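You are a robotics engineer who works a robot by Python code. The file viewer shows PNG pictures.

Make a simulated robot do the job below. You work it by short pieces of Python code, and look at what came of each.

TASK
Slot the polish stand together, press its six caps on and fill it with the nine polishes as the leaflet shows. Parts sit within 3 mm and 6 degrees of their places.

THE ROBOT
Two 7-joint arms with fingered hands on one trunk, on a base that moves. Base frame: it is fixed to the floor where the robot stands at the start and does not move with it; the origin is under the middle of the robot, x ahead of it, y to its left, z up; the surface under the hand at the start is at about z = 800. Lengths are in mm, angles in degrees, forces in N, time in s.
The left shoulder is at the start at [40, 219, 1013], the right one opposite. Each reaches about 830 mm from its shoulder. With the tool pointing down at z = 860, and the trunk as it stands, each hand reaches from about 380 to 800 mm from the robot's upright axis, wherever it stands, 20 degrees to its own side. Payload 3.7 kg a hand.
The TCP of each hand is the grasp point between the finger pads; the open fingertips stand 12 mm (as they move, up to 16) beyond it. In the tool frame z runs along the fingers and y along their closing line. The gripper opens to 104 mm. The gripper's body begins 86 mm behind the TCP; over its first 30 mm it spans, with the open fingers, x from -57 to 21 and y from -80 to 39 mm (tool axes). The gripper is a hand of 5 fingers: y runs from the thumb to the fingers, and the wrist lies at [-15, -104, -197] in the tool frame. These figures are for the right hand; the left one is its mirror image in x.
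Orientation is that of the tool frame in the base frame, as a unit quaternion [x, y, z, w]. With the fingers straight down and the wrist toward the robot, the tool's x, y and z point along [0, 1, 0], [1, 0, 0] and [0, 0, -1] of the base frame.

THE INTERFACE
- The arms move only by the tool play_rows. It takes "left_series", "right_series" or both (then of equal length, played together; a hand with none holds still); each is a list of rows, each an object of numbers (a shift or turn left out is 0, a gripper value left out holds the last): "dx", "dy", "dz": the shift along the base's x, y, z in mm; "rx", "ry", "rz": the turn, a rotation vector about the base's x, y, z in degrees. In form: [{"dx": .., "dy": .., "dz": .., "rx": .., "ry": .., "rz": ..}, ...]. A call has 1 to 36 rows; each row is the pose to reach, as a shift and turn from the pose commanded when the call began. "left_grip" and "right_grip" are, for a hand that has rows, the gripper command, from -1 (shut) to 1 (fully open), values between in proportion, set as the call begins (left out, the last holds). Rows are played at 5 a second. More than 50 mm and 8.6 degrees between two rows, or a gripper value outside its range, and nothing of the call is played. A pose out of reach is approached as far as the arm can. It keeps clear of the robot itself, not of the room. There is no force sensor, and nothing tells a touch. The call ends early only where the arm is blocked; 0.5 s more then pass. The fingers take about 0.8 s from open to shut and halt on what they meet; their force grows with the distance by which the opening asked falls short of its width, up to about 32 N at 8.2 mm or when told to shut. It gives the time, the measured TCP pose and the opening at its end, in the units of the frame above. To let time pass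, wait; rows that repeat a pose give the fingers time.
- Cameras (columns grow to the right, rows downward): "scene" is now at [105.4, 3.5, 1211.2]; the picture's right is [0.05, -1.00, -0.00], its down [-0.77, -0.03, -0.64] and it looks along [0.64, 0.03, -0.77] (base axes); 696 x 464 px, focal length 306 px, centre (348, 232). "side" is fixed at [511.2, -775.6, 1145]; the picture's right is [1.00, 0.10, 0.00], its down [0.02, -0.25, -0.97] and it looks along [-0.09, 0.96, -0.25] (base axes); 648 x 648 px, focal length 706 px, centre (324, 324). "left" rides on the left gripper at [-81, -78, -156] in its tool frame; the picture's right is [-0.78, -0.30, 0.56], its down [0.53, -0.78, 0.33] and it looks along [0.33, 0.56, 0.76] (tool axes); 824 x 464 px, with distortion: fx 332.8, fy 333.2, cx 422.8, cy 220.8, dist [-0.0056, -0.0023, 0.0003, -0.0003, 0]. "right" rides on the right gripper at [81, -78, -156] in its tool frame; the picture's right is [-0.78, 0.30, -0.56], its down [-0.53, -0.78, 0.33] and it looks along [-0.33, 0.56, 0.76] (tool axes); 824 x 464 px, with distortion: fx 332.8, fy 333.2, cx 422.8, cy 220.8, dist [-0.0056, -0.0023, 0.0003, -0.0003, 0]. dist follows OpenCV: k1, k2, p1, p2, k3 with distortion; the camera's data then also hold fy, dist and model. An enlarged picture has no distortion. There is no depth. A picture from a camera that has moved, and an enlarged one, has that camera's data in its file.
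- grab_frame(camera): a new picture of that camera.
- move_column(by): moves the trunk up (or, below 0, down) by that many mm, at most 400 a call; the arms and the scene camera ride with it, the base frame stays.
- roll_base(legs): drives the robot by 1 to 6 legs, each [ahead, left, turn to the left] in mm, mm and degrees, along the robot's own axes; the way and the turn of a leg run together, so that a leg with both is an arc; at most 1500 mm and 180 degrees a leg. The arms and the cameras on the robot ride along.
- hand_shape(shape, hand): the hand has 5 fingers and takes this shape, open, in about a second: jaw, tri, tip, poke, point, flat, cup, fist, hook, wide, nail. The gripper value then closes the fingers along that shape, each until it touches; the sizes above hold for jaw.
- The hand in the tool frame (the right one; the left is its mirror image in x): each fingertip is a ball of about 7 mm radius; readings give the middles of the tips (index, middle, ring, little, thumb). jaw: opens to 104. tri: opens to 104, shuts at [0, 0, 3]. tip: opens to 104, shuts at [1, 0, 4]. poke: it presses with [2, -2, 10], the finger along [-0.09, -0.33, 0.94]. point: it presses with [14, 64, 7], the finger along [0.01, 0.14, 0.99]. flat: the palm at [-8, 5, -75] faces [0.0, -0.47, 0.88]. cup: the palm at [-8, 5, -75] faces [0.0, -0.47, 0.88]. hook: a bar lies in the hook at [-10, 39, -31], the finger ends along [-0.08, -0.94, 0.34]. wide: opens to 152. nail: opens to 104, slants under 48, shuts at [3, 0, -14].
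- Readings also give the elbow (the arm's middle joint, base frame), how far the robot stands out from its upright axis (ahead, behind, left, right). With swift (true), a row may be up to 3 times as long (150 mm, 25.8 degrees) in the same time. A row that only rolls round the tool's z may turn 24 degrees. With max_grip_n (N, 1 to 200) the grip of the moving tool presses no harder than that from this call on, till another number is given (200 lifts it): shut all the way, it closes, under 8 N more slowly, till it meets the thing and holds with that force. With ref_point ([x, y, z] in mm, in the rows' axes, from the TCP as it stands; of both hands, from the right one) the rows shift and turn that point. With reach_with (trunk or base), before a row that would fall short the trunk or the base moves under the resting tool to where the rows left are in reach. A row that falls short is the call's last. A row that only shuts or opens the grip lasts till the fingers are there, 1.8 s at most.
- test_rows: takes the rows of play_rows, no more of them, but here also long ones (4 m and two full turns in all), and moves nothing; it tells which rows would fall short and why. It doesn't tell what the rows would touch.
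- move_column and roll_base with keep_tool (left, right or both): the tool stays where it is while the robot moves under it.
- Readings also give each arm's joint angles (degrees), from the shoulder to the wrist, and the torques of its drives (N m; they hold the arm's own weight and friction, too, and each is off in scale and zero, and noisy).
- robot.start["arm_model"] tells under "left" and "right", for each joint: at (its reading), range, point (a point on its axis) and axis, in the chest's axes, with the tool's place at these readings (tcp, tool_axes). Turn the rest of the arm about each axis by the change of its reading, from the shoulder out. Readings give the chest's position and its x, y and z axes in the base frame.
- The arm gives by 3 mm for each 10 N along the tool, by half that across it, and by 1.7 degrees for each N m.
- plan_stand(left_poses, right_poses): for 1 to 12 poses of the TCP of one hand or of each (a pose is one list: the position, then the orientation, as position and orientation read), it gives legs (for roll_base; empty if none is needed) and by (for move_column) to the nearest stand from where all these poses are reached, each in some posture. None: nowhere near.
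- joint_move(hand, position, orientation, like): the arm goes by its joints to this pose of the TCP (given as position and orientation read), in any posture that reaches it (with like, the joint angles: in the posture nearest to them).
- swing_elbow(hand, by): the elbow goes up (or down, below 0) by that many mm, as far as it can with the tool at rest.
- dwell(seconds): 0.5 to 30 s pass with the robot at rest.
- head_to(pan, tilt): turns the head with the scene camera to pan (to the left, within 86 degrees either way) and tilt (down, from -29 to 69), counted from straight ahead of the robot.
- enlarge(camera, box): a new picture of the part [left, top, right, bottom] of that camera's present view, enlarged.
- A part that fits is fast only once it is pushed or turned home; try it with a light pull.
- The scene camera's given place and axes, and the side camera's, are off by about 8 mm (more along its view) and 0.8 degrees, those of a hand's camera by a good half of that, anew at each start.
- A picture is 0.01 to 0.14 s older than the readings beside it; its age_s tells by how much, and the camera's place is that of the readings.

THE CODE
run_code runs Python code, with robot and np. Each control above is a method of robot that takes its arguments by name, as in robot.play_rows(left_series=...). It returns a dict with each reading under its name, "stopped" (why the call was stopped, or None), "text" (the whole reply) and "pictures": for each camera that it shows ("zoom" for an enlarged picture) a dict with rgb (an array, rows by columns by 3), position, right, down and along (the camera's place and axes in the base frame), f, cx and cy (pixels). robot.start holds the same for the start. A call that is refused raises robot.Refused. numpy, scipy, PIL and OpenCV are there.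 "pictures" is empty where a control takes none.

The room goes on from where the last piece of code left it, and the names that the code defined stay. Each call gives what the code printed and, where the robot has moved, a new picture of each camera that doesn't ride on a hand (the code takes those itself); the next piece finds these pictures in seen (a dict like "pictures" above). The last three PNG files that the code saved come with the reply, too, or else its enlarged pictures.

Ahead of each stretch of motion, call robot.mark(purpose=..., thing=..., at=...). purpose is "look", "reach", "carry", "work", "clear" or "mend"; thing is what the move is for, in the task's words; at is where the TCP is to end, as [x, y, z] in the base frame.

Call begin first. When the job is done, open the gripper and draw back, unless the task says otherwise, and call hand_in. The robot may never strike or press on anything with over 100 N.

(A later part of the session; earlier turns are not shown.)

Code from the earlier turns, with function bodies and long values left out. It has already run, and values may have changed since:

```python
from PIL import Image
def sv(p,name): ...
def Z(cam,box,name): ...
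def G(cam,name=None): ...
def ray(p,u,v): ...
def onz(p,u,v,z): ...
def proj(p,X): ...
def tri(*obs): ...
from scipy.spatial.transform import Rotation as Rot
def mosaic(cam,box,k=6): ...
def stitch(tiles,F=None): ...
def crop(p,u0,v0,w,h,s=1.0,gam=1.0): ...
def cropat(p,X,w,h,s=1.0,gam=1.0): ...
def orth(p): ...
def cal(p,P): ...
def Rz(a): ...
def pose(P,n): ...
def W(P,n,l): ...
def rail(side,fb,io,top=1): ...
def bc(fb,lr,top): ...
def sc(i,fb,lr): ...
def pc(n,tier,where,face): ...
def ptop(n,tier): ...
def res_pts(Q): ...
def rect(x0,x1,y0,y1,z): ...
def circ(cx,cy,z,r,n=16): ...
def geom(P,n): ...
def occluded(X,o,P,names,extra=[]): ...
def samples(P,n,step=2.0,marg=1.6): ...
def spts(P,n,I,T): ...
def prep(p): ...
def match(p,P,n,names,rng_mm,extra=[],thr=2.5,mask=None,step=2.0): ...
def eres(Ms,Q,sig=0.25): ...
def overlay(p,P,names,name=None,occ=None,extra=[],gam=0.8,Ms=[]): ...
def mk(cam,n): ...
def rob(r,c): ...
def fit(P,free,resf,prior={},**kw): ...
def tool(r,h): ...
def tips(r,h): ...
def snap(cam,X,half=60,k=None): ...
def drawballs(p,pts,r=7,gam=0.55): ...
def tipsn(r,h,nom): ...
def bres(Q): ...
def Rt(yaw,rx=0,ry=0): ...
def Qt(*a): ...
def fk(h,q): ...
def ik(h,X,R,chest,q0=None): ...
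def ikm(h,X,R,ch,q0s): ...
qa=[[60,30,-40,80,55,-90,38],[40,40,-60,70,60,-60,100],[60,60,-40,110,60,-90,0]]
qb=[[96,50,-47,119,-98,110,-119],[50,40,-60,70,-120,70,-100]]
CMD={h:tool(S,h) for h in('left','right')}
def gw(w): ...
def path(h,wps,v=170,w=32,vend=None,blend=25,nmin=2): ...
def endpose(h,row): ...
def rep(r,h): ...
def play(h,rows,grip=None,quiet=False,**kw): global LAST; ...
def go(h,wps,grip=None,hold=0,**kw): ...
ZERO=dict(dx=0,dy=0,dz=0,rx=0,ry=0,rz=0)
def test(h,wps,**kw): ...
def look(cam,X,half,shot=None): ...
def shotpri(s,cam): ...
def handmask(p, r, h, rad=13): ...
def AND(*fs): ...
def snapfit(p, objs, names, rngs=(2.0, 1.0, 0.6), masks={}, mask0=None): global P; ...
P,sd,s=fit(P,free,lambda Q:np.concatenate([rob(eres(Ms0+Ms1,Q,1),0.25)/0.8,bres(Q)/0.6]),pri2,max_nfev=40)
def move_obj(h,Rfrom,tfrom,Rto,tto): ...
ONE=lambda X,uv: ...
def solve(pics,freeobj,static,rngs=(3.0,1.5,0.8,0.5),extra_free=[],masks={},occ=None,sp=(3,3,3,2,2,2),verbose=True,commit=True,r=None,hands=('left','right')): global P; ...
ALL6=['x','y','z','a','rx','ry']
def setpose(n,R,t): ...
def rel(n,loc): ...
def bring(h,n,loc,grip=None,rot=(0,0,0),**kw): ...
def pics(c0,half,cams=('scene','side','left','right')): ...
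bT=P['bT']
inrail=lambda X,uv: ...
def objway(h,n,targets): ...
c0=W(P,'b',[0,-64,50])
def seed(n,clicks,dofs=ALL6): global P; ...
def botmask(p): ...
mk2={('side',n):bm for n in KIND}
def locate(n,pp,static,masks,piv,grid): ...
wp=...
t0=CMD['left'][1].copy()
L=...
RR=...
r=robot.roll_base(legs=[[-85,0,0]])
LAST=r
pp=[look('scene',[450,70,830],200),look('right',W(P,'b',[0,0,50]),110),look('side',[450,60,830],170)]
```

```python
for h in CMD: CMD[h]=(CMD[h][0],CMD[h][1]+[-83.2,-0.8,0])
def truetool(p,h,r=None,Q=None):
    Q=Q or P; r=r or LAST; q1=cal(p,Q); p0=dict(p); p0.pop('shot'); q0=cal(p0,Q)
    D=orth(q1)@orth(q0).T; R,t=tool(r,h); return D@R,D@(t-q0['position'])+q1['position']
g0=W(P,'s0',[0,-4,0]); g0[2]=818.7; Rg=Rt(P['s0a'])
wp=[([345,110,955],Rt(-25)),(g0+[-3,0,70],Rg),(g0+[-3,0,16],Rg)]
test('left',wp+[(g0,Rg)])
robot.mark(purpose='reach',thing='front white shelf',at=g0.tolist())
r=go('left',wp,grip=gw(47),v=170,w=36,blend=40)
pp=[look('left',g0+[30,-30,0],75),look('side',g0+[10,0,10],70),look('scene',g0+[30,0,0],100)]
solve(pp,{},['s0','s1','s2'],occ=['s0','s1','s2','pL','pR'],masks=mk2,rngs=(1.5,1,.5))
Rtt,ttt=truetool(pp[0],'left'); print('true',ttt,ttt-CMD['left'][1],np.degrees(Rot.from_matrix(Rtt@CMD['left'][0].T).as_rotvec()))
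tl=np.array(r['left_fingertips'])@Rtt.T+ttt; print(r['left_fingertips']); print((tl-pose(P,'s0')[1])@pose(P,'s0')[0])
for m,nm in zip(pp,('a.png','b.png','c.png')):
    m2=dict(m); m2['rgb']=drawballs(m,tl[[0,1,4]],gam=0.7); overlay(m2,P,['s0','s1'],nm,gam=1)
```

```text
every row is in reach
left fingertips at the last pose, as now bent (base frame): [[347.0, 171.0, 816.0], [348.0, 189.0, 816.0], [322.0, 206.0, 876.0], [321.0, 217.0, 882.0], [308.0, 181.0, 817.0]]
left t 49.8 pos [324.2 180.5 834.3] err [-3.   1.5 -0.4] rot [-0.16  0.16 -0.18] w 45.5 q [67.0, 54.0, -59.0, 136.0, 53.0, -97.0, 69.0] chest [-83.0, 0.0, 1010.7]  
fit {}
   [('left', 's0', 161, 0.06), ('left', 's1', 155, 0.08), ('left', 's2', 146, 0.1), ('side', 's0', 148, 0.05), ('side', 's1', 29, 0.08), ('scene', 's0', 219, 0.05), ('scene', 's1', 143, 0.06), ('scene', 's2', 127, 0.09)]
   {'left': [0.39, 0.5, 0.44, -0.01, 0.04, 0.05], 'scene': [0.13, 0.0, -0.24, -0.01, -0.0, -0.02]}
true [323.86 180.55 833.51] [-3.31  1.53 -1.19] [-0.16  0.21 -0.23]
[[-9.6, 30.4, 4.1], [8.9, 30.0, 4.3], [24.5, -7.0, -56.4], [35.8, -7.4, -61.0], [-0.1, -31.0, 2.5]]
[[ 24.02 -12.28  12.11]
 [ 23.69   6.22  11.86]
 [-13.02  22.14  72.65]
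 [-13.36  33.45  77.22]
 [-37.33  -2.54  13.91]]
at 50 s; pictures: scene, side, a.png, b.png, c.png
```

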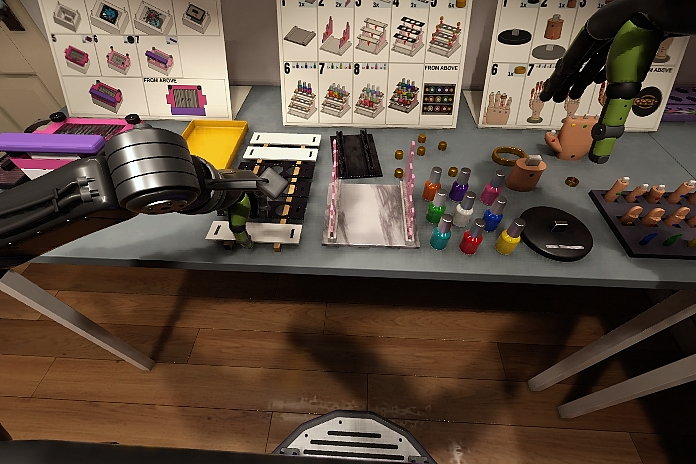

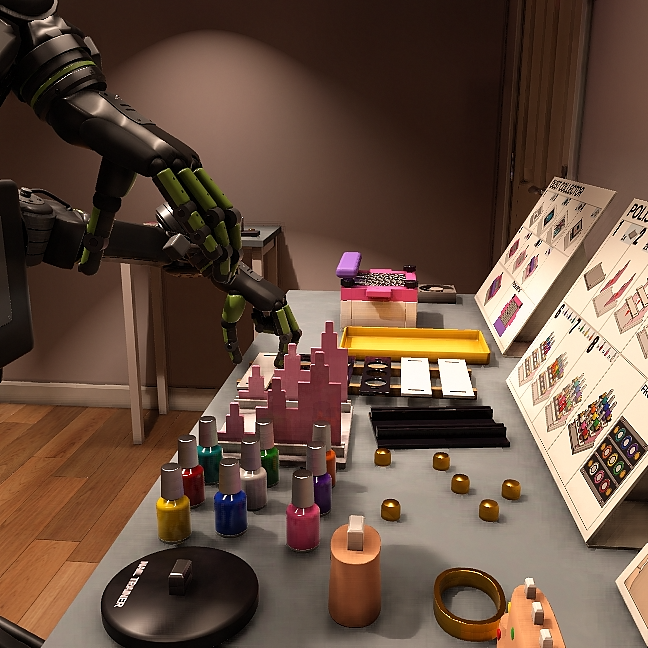

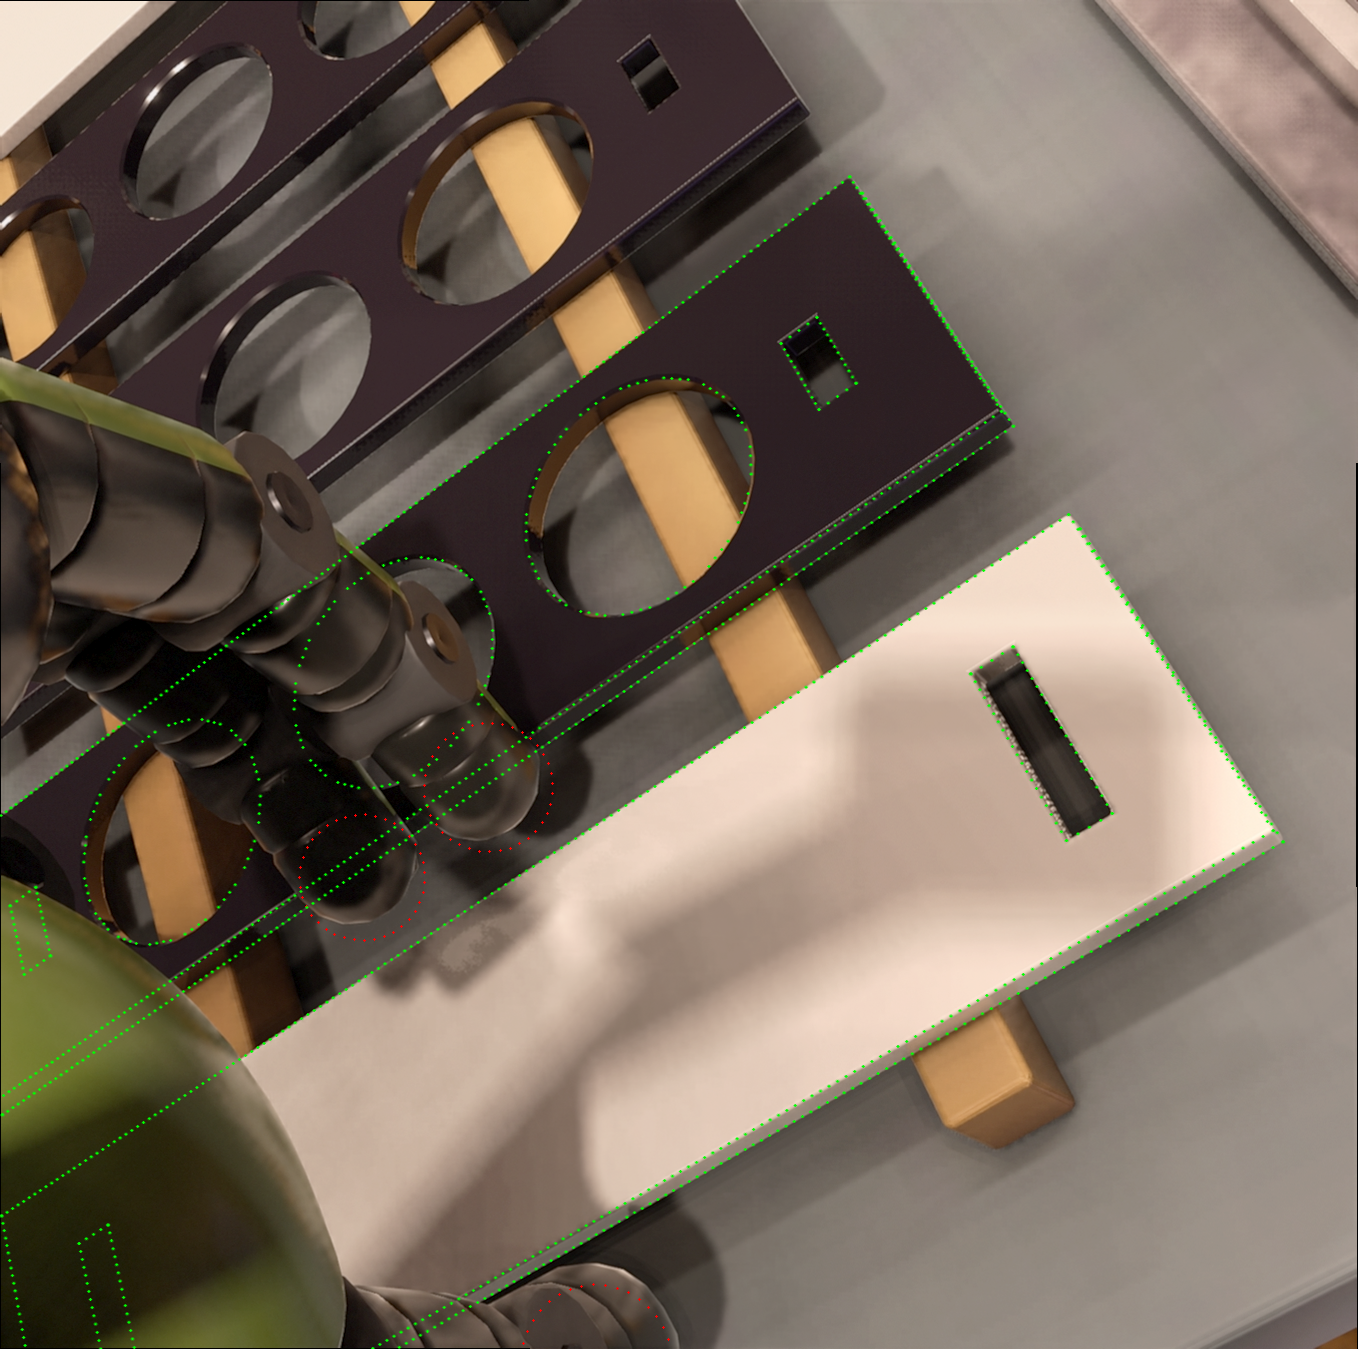

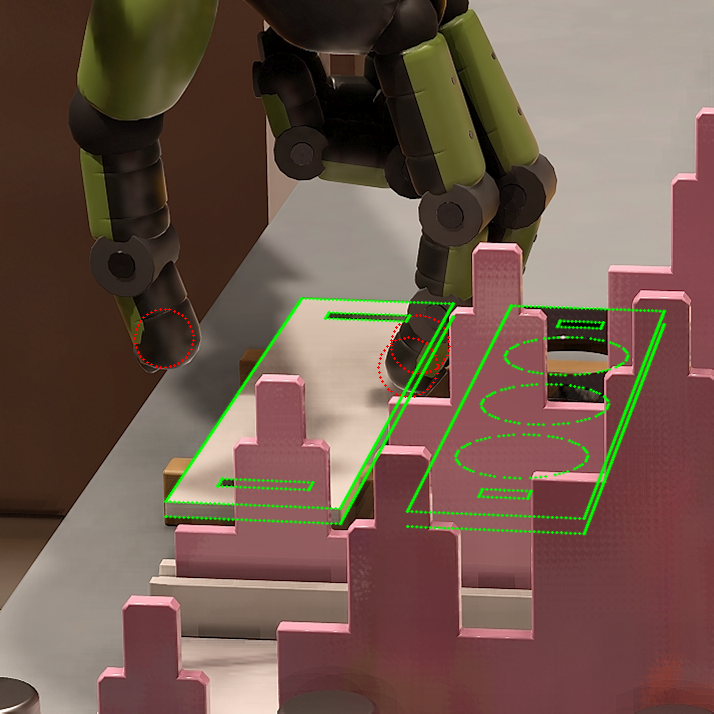

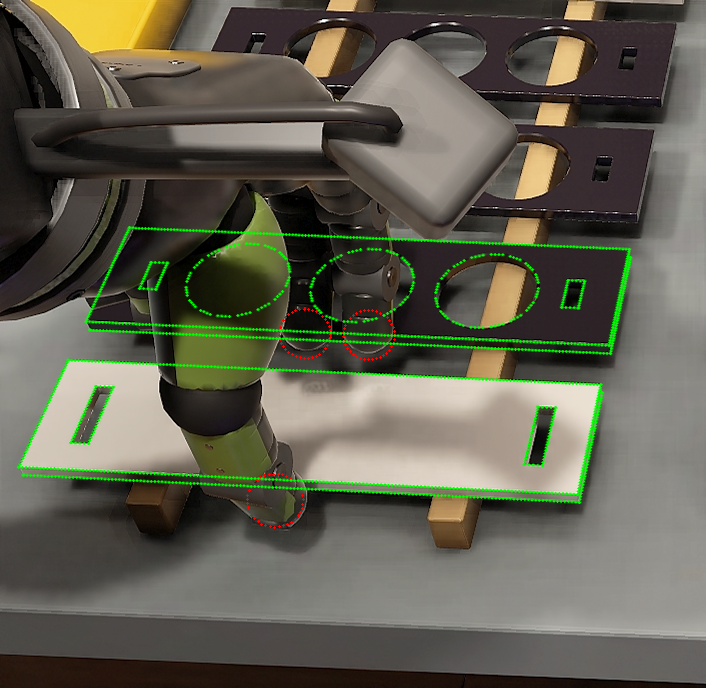

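```python
t0=CMD['left'][1].copy(); Rg=Rt(P['s0a']+0.2,0,-1.3)
r=go('left',[(t0+[2.8,-1,-4],Rg),(t0+[2.5,-1,-15],Rg)],v=30,blend=3)
r=play('left',[ZERO,dict(ZERO,dx=0.7),dict(ZERO,dx=1.2),dict(ZERO,dx=1.2)],grip=-1,max_grip_n=12)
print(r['left_fingertips'])
pp=[look('left',g0+[20,-30,0],75),look('side',g0+[10,0,10],70),look('scene',g0+[30,0,0],100)]
solve(pp,{'s0':ALL6,'s1':['x','y','a']},['s2'],occ=['s0','s1','s2','pL','pR'],masks=mk2,rngs=(3,1.5,1,.5))
Rtt,ttt=truetool(pp[0],'left'); tl=np.array(r['left_fingertips'])@Rtt.T+ttt; print((tl-pose(P,'s0')[1])@pose(P,'s0')[0])
for m,nm in zip(pp[:2],('a.png','b.png')):
    m2=dict(m); m2['rgb']=drawballs(m,tl[[0,1,4]],gam=0.7); overlay(m2,P,['s0','s1'],nm,gam=1)
```

```text
left t 51.2 pos [327.2 179.4 820.7] err [-2.5  1.4  1. ] rot [-0.08  0.25 -0.47] w 45.5 q [65.0, 54.0, -60.0, 137.0, 49.0, -95.0, 70.0] chest [-83.0, 0.1, 1010.7]  
left t 52.7 pos [329.  180.6 821.7] err [-1.9  2.6  2. ] rot [-0.08  0.25 -0.47] w 37.3 q [65.0, 54.0, -60.0, 136.0, 49.0, -95.0, 70.0] chest [-83.0, 0.1, 1010.7]  
[[-8.1, 24.7, 4.0], [9.0, 25.0, 2.7], [24.9, -7.0, -63.1], [35.9, -7.2, -68.6], [-0.5, -24.6, 2.3]]
fit {'s0x': (328.96, 0.08), 's0y': (183.11, 0.14), 's0z': (817.84, 0.08), 's0a': (-0.29, 0.07), 's0rx': (-0.29, 0.06), 's0ry': (-0.23, 0.21), 's1x': (385.71, 0.21), 's1y': (182.31, 0.12), 's1a': (-1.31, 0.22)}
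   [('left', 's0', 133, 0.03), ('left', 's1', 76, 0.11), ('left', 's2', 134, 0.1), ('side', 's0', 146, 0.04), ('side', 's1', 24, 0.05), ('scene', 's0', 208, 0.05), ('scene', 's1', 74, 0.1), ('scene', 's2', 120, 0.07)]
   {'left': [0.86, 0.7, -0.25, -0.01, 0.07, 0.07], 'scene': [0.13, 0.06, -0.16, -0.01, -0.02, -0.01]}
[[ 23.69 -11.44  -0.52]
 [ 24.2    5.65   0.85]
 [ -8.46  21.75  66.28]
 [ -8.58  32.73  71.81]
 [-25.52  -3.2    0.56]]
at 53 s; pictures: scene, side, a.png, b.png
```

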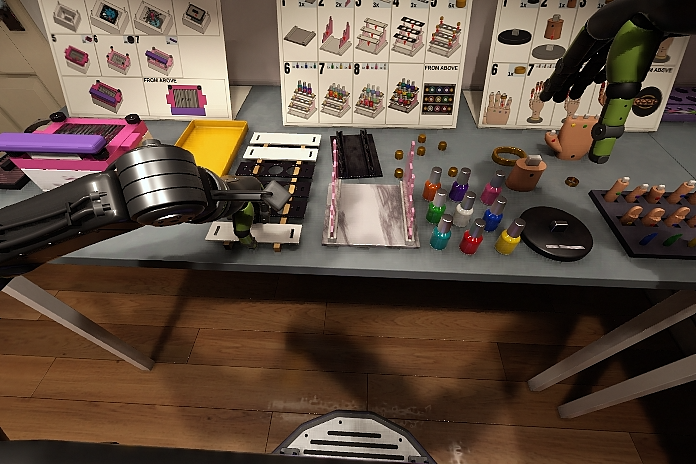

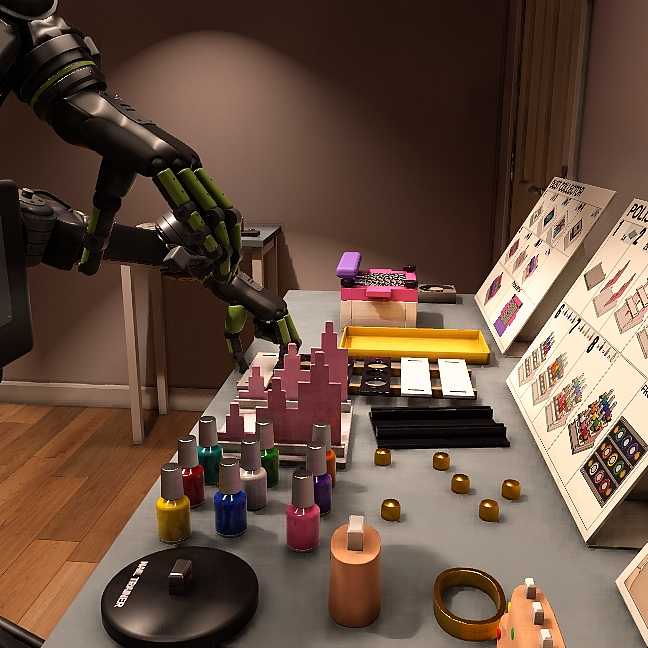

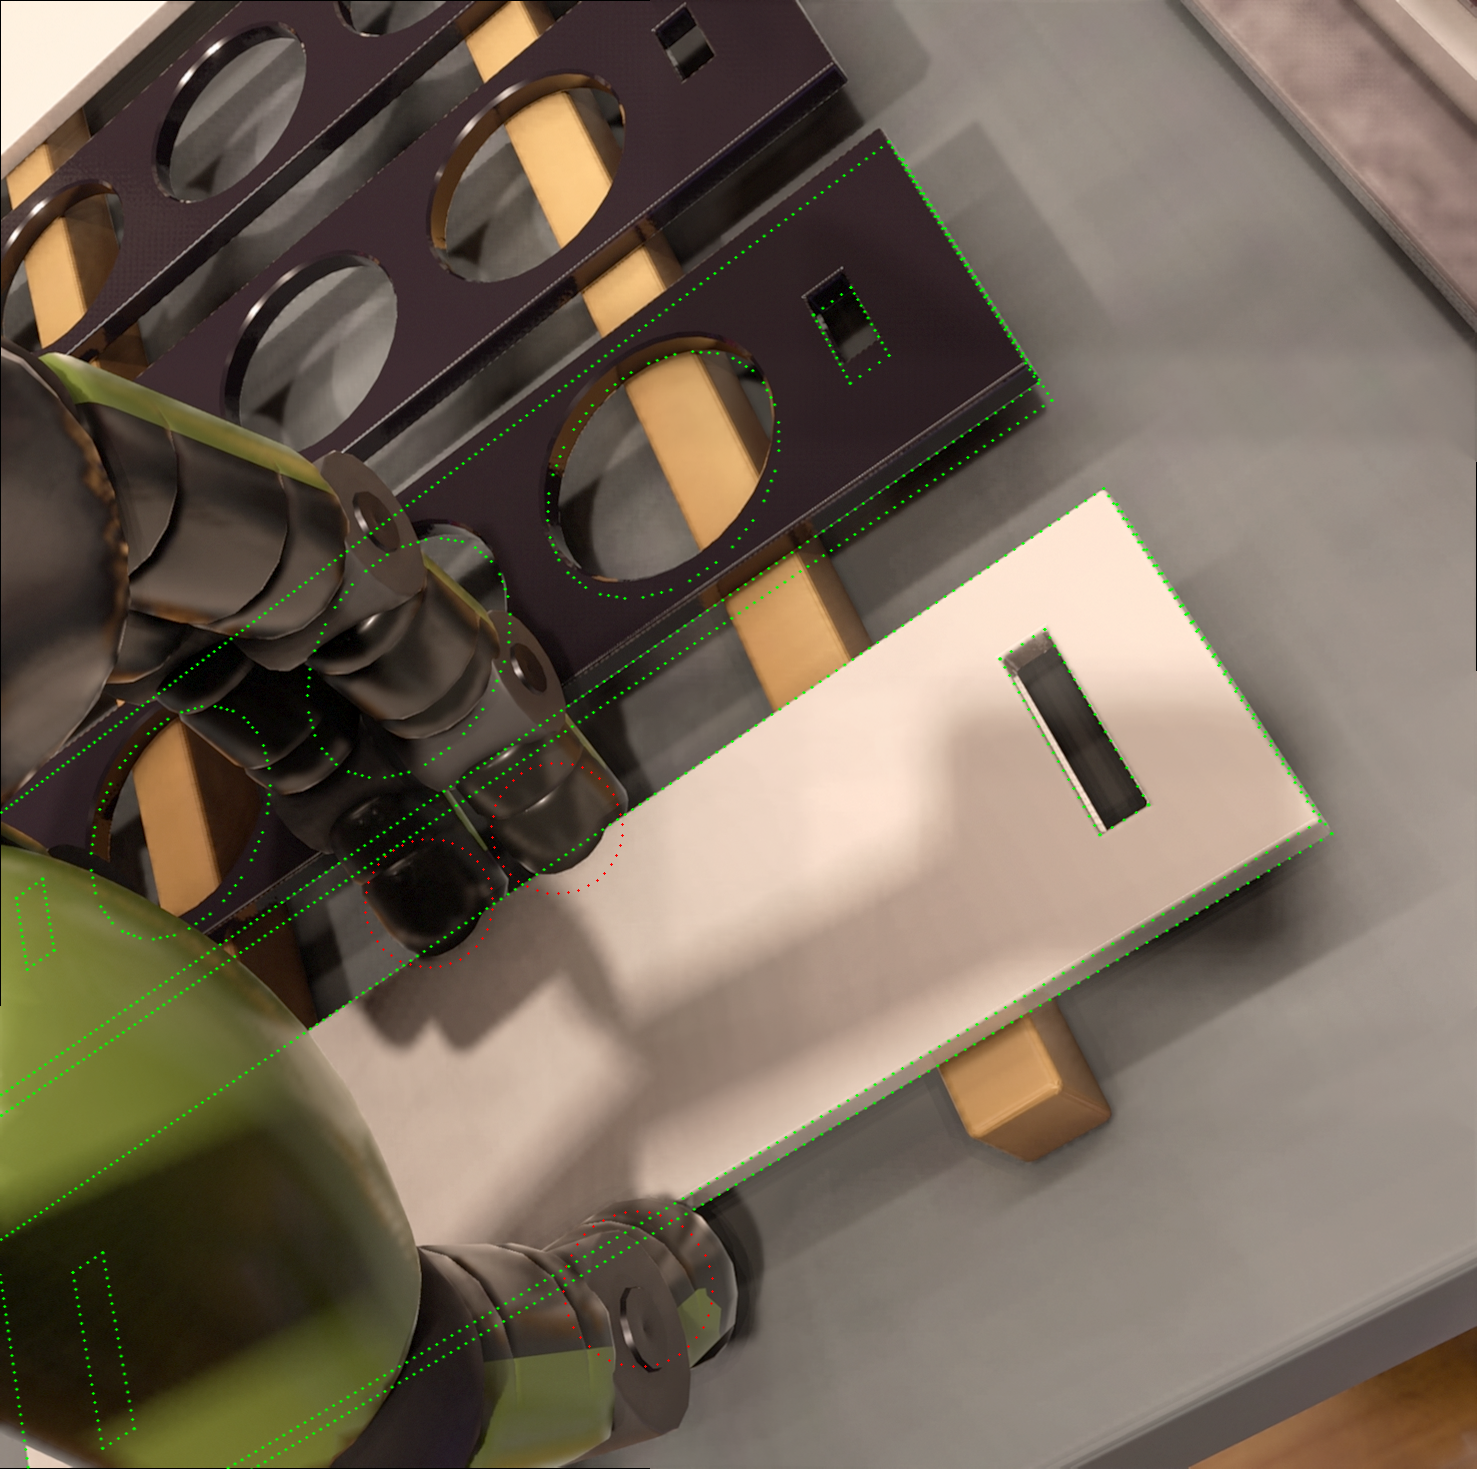

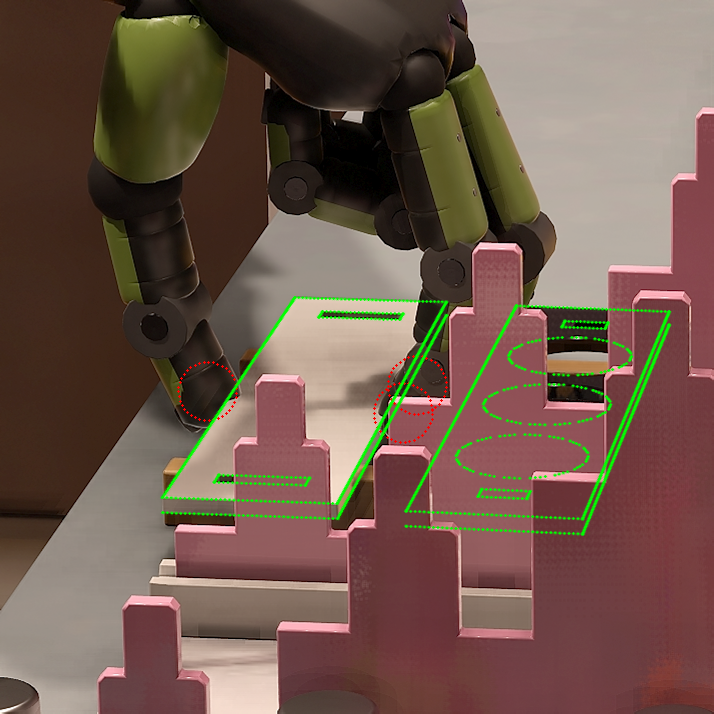

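```python
def tier(i,dz,black=False):
    a=W(P,'pL',[(i-1)*46,0,22+30*i+34]); b=W(P,'pR',[(i-1)*46,0,22+30*i+34])
    Rb,tb=pose(P,'b'); m=Rb.T@((a+b)/2-tb); d=Rb.T@(a-b)
    return [m[0],m[1],bT+22+30*i+(20 if black else 0)+4+dz],(0,0,float(np.degrees(np.arctan2(-d[0],d[1]))))
def slots(n,i):
    out=[]
    for s,pn in((1,'pL'),(-1,'pR')):
        R,t=pose(P,n); a=R.T@(W(P,pn,[(i-1)*46,0,22+30*i+34])-t)-[0,s*64,-4]; out.append(a.round(2).tolist())
    print(n,'tab top from slot bottom middle (L,R):',out); return np.array(out)
P['st']=3.8
loc,rot=tier(0,39); t0=CMD['left'][1].copy()
wp=objway('left','s0',[(np.array(loc)+[-10,90,42],rot),(np.array(loc)+[-5,0,38],rot),(loc,rot)])
robot.mark(purpose='carry',thing='white shelf to the front tier',at=(wp[-1][0]-[0,0,39]).tolist())
r=go('left',[(t0+[0,0,60],None)]+wp,v=130,blend=25)
c0=W(P,'b',[-46,0,55]); pp=[look('left',c0+[10,-30,0],85),look('side',c0+[20,0,0],75),look('scene',c0+[20,0,0],105),look('right',c0+[10,0,0],100)]
locate('s0',pp,[],{},CMD['left'][1],[4,4,4,4,4,4])
solve(pp,{'s0':ALL6},['b','pL','pR'],masks=mk2,rngs=(1.5,.8,.5)); rel('s0',tier(0,0)[0]); slots('s0',0)
for m,nm in((pp[0],'a.png'),(pp[1],'b.png'),(pp[2],'c.png')): overlay(m,P,['s0','pL','pR'],nm,gam=.8)
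```

```text
left t 56.4 pos [347.2 -15.9 878.3] err [-2.2  1.6  2.1] rot [-0.06  0.02  0.09] w 35.4 q [98.0, 17.0, -86.0, 115.0, 62.0, -98.0, 95.0] chest [-82.5, -1.9, 1011.1]  
locate [ 0.8  0.  -1.2  0.3 -0.6  0.2] 0.26
fit {'s0x': (347.79, 0.07), 's0y': (-12.99, 0.07), 's0z': (874.4, 0.07), 's0a': (-0.75, 0.06), 's0rx': (0.78, 0.06), 's0ry': (0.07, 0.19)}
   [('left', 's0', 128, 0.06), ('left', 'b', 206, 0.12), ('left', 'pR', 121, 0.12), ('side', 's0', 179, 0.08), ('side', 'b', 62, 0.09), ('side', 'pL', 74, 0.11), ('side', 'pR', 176, 0.11), ('scene', 's0', 212, 0.09), ('scene', 'b', 298, 0.11), ('scene', 'pL', 126, 0.1), ('scene', 'pR', 128, 0.11), ('right', 's0', 120, 0.05), ('right', 'b', 125, 0.11), ('right', 'pR', 91, 0.13)]
   {'left': [0.21, 0.33, 0.02, 0.06, -0.02, -0.06], 'scene': [0.0, 0.28, -0.15, 0.02, 0.0, -0.04], 'right': [0.51, 0.14, -0.57, 0.04, 0.05, 0.01]}
s0 off (base axes) [ 0.38 -0.61 39.07] rot [ 0.78  0.06 -1.21]
s0 tab top from slot bottom middle (L,R): [[-1.73, 0.46, -6.08], [0.97, 0.48, -4.38]]
at 56 s; pictures: scene, side, a.png, b.png, c.png
```

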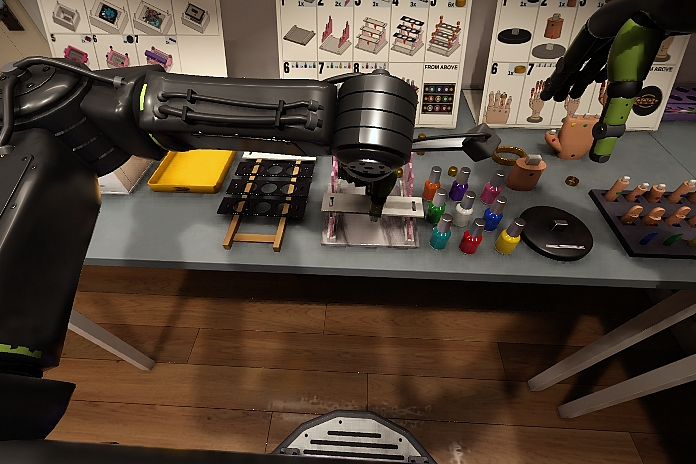

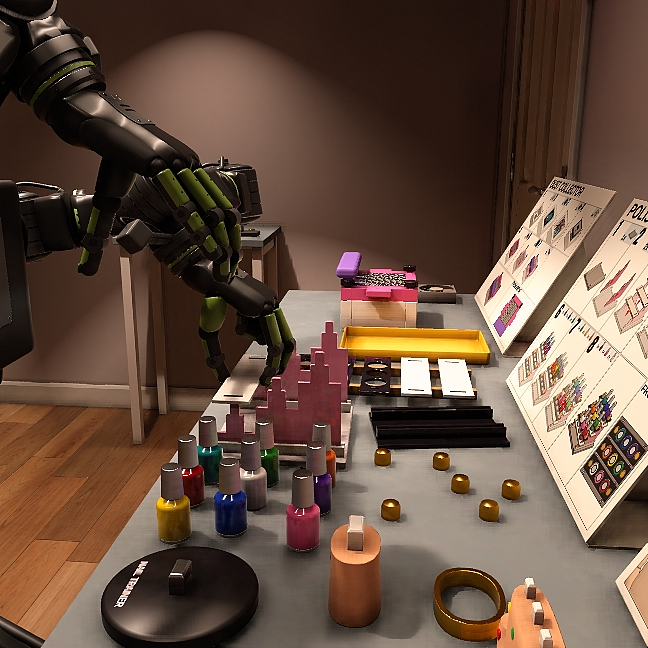

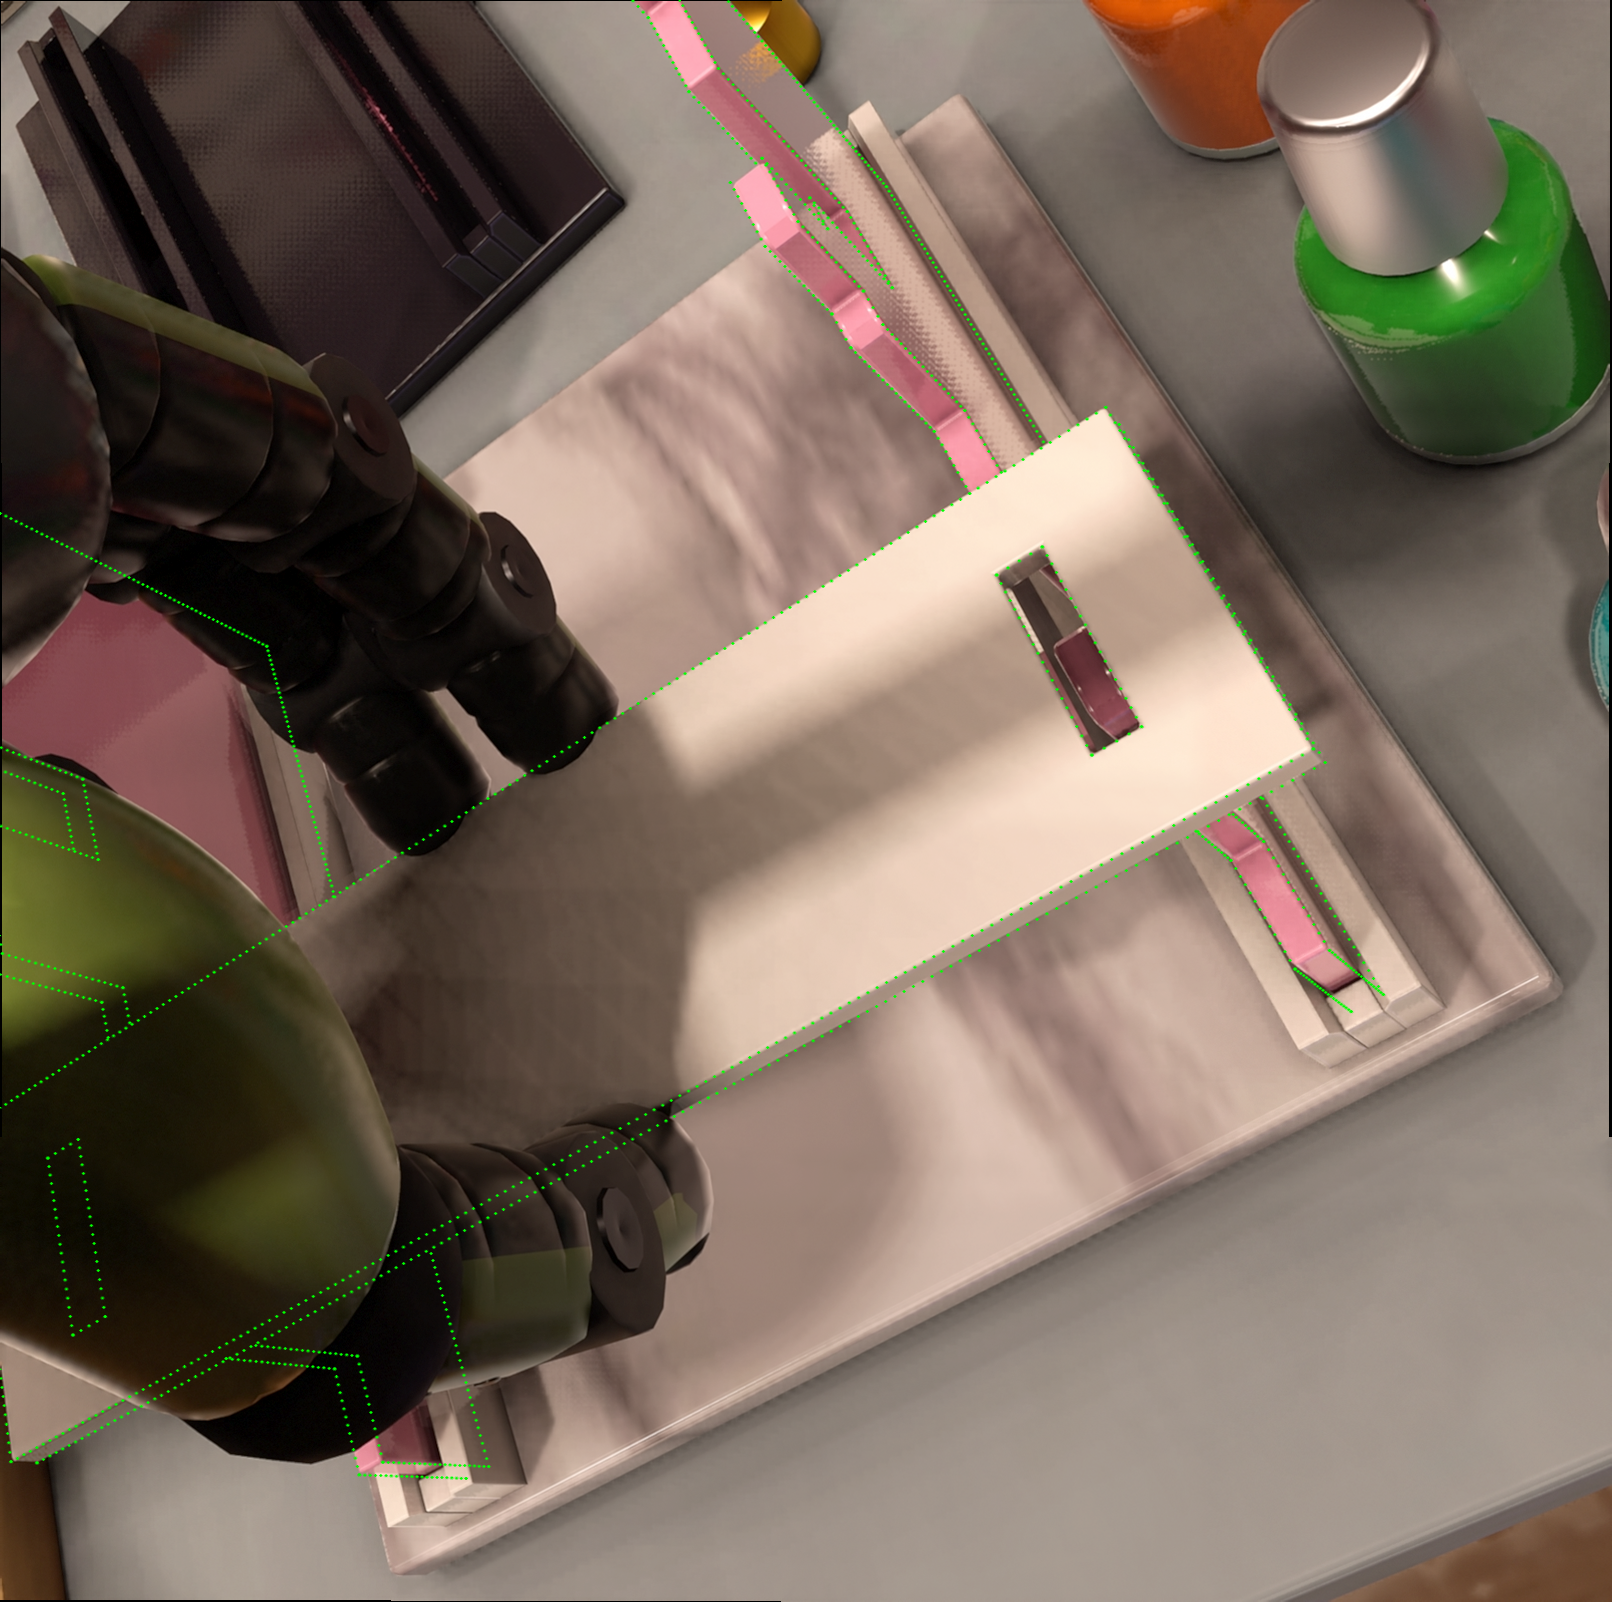

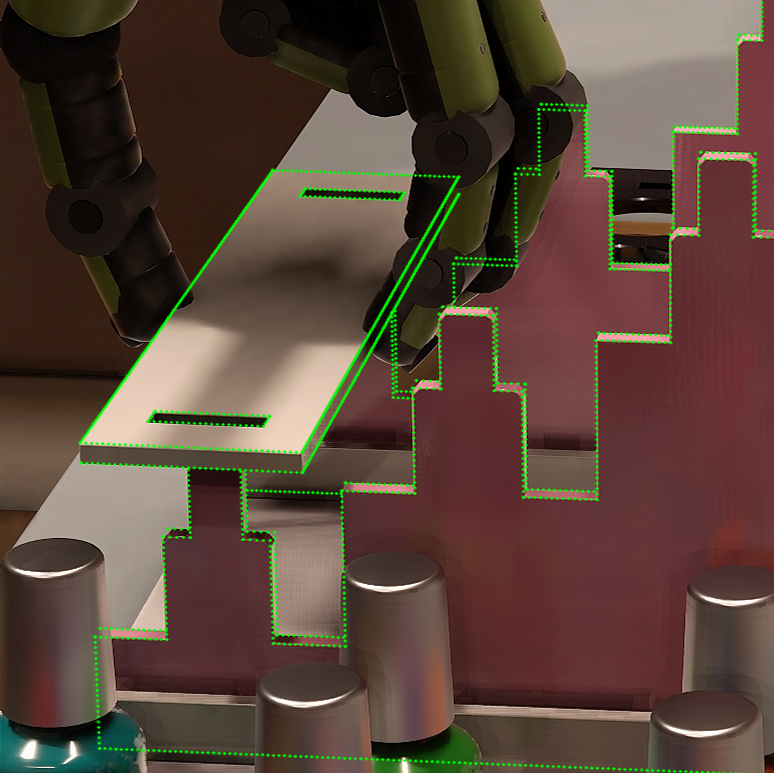

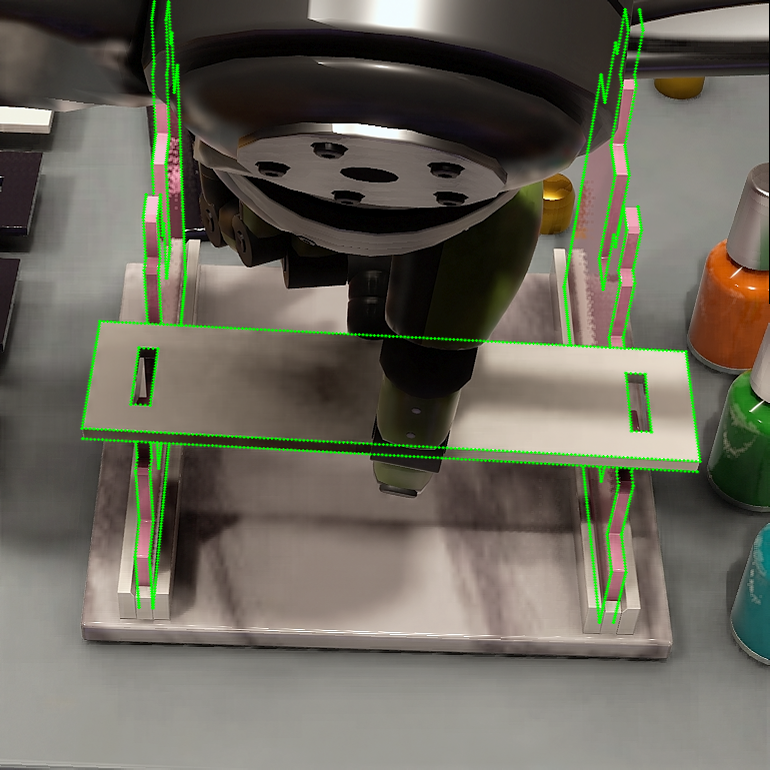

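```python
def seeplate(n,i,static,coarse=None,show=True,cams=('left','side','scene'),rngs=(2,1,.5),black=False,free={}):
    global pp
    c0=W(P,'b',[(i-1)*46,0,55+30*i-(0 if black else 8)])
    arg={'left':(c0+[10,-20 if not black else -30,0],85),'side':(c0+[15,0,0],70),'scene':(c0+[15,0,0],105),'right':(c0+[10,0,0],100)}
    pp=[look(c,*arg[c]) for c in cams]
    if coarse: locate(n,pp,[],{},CMD['left'][1],coarse)
    solve(pp,{n:ALL6,**free},[s for s in static if s not in free],masks=mk2,rngs=rngs); rel(n,tier(i,0,black)[0]); s=slots(n,i)
    if show:
        for m,nm in zip(pp,('a.png','b.png','c.png')):
            im=overlay(m,P,[n,'pL','pR'],None,occ=[n]+static,gam=.8); im=Image.fromarray(im); im.thumbnail((900,900)); im.save(nm)
    return s
loc,rot=tier(0,35.3); r=bring('left','s0',loc,rot=rot)
seeplate('s0',0,['b','pL','pR'],show=False); sv(cropat(pp[0],W(P,'s0',[0,-64,0]),500,400,1.5,0.8),'a.png')
```

```text
left t 57.3 pos [346.4 -15.  874.3] err [-2.7  1.8  1.9] rot [-0.01  0.16 -0.32] w 35.5 q [98.0, 17.0, -86.0, 115.0, 61.0, -98.0, 96.0] chest [-82.5, -1.9, 1011.1]  
fit {'s0x': (347.5, 0.09), 's0y': (-11.71, 0.08), 's0z': (871.34, 0.08), 's0a': (0.38, 0.09), 's0rx': (0.01, 0.07), 's0ry': (0.08, 0.2)}
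   [('left', 's0', 126, 0.04), ('left', 'b', 193, 0.16), ('left', 'pR', 98, 0.12), ('side', 's0', 180, 0.13), ('side', 'b', 61, 0.11), ('side', 'pL', 55, 0.12), ('side', 'pR', 160, 0.1), ('scene', 's0', 209, 0.1), ('scene', 'b', 297, 0.12), ('scene', 'pL', 105, 0.08), ('scene', 'pR', 122, 0.11)]
   {'left': [0.75, 0.18, 0.06, 0.12, 0.01, -0.07], 'scene': [0.03, 0.23, -0.17, 0.02, -0.0, -0.03]}
s0 off (base axes) [ 0.11  0.67 36.02] rot [ 0.01  0.08 -0.09]
s0 tab top from slot bottom middle (L,R): [[-0.19, -0.67, -2.16], [-0.01, -0.68, -2.19]]
at 57 s; pictures: scene, side, a.png
```

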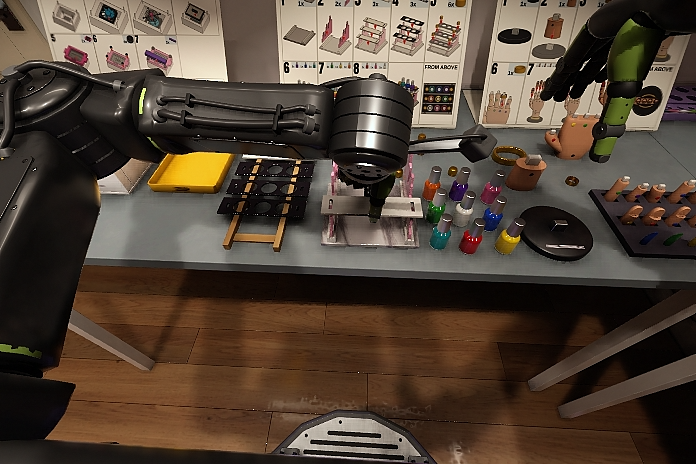

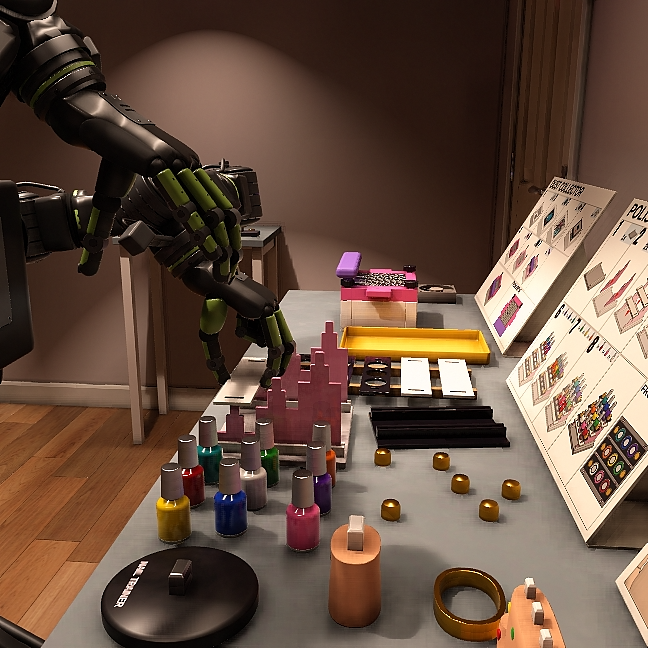

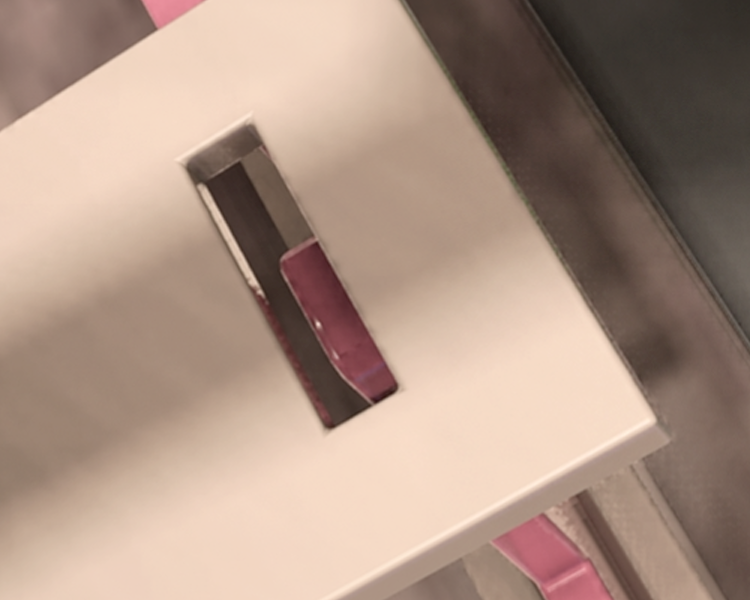

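```python
wp=objway('left','s0',[tier(0,35),tier(0,27)])
robot.mark(purpose='work',thing='white shelf down over the front tabs',at=(wp[-1][0]-[0,0,27]).tolist())
r=go('left',wp,v=12,blend=0.5)
seeplate('s0',0,['b','pL','pR'],show=False,rngs=(3,1.5,.8,.5)); sv(cropat(pp[0],W(P,'s0',[0,-64,0]),500,400,1.5,0.8),'a.png'); overlay(pp[2],P,['s0','pL','pR'],'b.png');
```

```text
left t 58.9 pos [347.6 -15.5 863.6] err [-1.4  2.   0.2] rot [-0.    0.24 -0.4 ] w 35.6 q [96.0, 17.0, -86.0, 116.0, 60.0, -97.0, 97.0] chest [-82.5, -1.9, 1011.1]  
fit {'s0x': (347.7, 0.07), 's0y': (-12.59, 0.08), 's0z': (861.55, 0.08), 's0a': (1.77, 0.07), 's0rx': (0.24, 0.06), 's0ry': (0.11, 0.2)}
   [('left', 's0', 125, 0.06), ('left', 'b', 195, 0.12), ('left', 'pR', 105, 0.11), ('side', 's0', 171, 0.06), ('side', 'b', 50, 0.12), ('side', 'pL', 61, 0.09), ('side', 'pR', 155, 0.1), ('scene', 's0', 208, 0.1), ('scene', 'b', 281, 0.1), ('scene', 'pL', 82, 0.12), ('scene', 'pR', 107, 0.09)]
   {'left': [-0.06, 1.13, 0.11, 0.07, 0.05, -0.01], 'scene': [-0.06, 0.16, -0.12, 0.01, 0.0, -0.02]}
s0 off (base axes) [ 0.3  -0.2  26.22] rot [0.24 0.11 1.3 ]
s0 tab top from slot bottom middle (L,R): [[1.16, 0.21, 7.38], [-1.76, 0.23, 7.87]]
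at 59 s; pictures: scene, side, a.png, b.png
```

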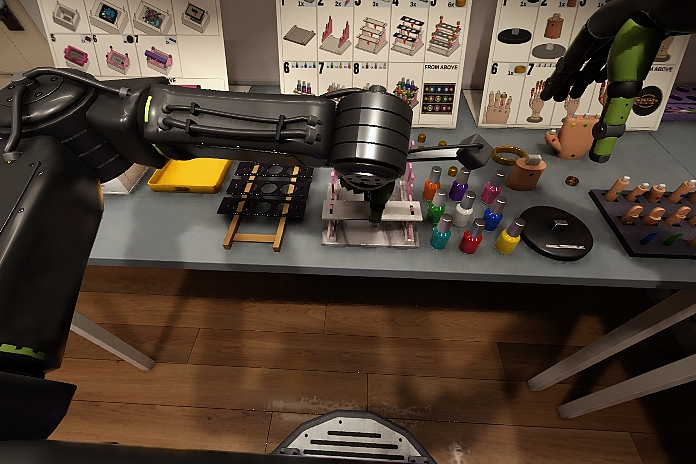

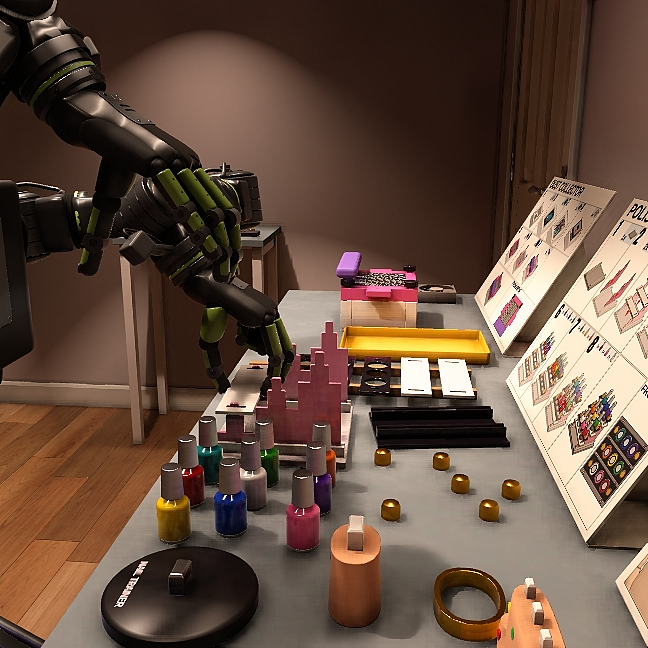

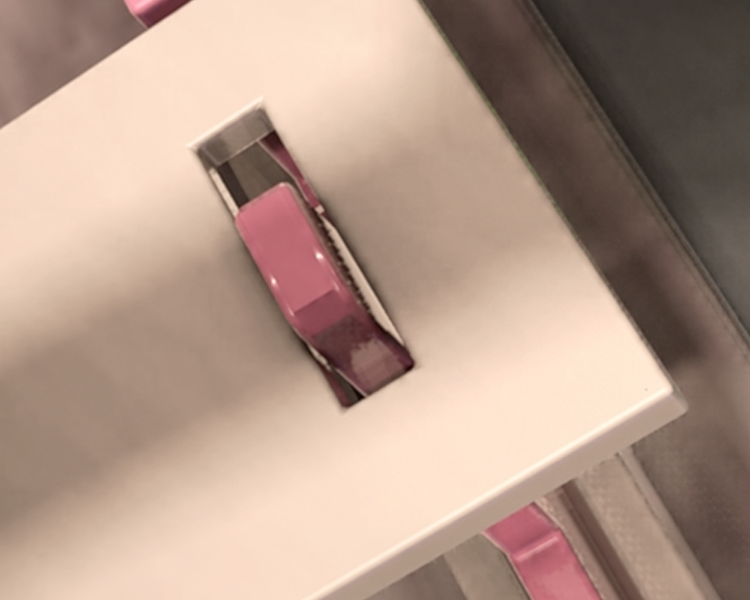

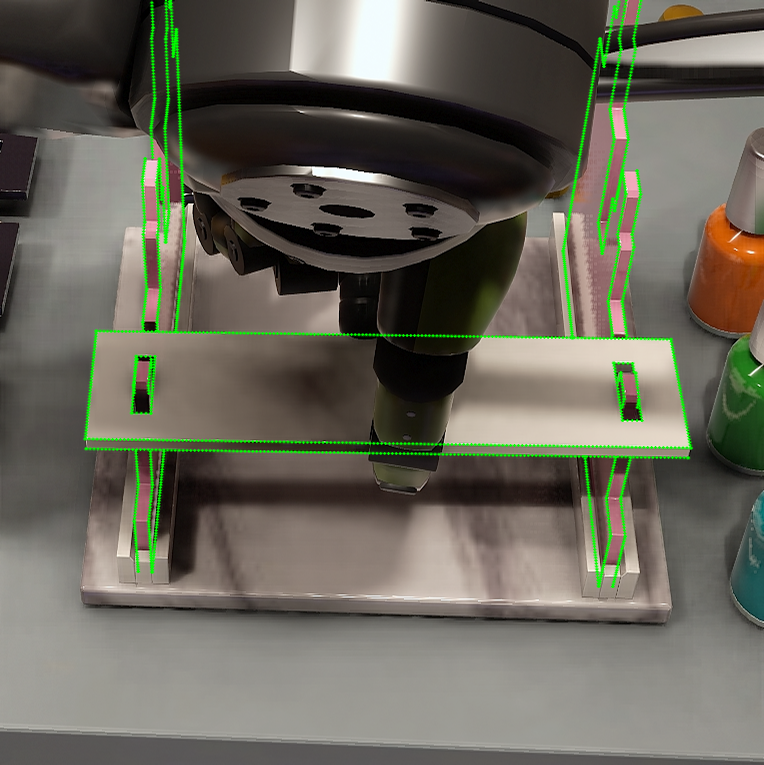

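```python
wp=objway('left','s0',[tier(0,22.5),tier(0,14)])
r=go('left',wp,v=14,w=4,blend=0.5)
seeplate('s0',0,['b','pL','pR'],show=False,rngs=(3,1.5,.8,.5)); overlay(pp[2],P,['s0','pL','pR'],'b.png'); print(r['left_fingertips'])
```

```text
left t 60.6 pos [345.1 -15.6 853.9] err [-3.5  1.7  2.7] rot [-0.24  0.02  0.09] w 35.9 q [95.0, 18.0, -88.0, 117.0, 58.0, -96.0, 98.0] chest [-82.5, -1.9, 1011.1]  
fit {'s0x': (346.79, 0.11), 's0y': (-12.19, 0.11), 's0z': (848.4, 0.14), 's0a': (1.56, 0.11), 's0rx': (-3.68, 0.12), 's0ry': (-0.46, 0.27)}
   [('left', 's0', 118, 0.16), ('left', 'b', 188, 0.08), ('left', 'pR', 119, 0.17), ('side', 's0', 80, 0.28), ('side', 'b', 45, 0.13), ('side', 'pL', 83, 0.18), ('side', 'pR', 154, 0.2), ('scene', 's0', 199, 0.1), ('scene', 'b', 228, 0.13), ('scene', 'pL', 70, 0.11), ('scene', 'pR', 98, 0.31)]
   {'left': [0.93, -0.93, 0.74, -0.06, -0.09, 0.03], 'scene': [0.32, 0.23, -0.55, 0.01, -0.04, 0.1]}
s0 off (base axes) [-0.61  0.2  13.07] rot [-3.68 -0.5   1.09]
s0 tab top from slot bottom middle (L,R): [[1.98, -1.42, 24.85], [-0.5, -1.15, 16.59]]
[[-8.6, 25.2, 3.9], [8.8, 24.8, 4.2], [24.9, -4.7, -65.1], [36.3, -5.8, -70.6], [0.1, -25.1, 3.3]]
at 61 s; pictures: scene, side, b.png
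```

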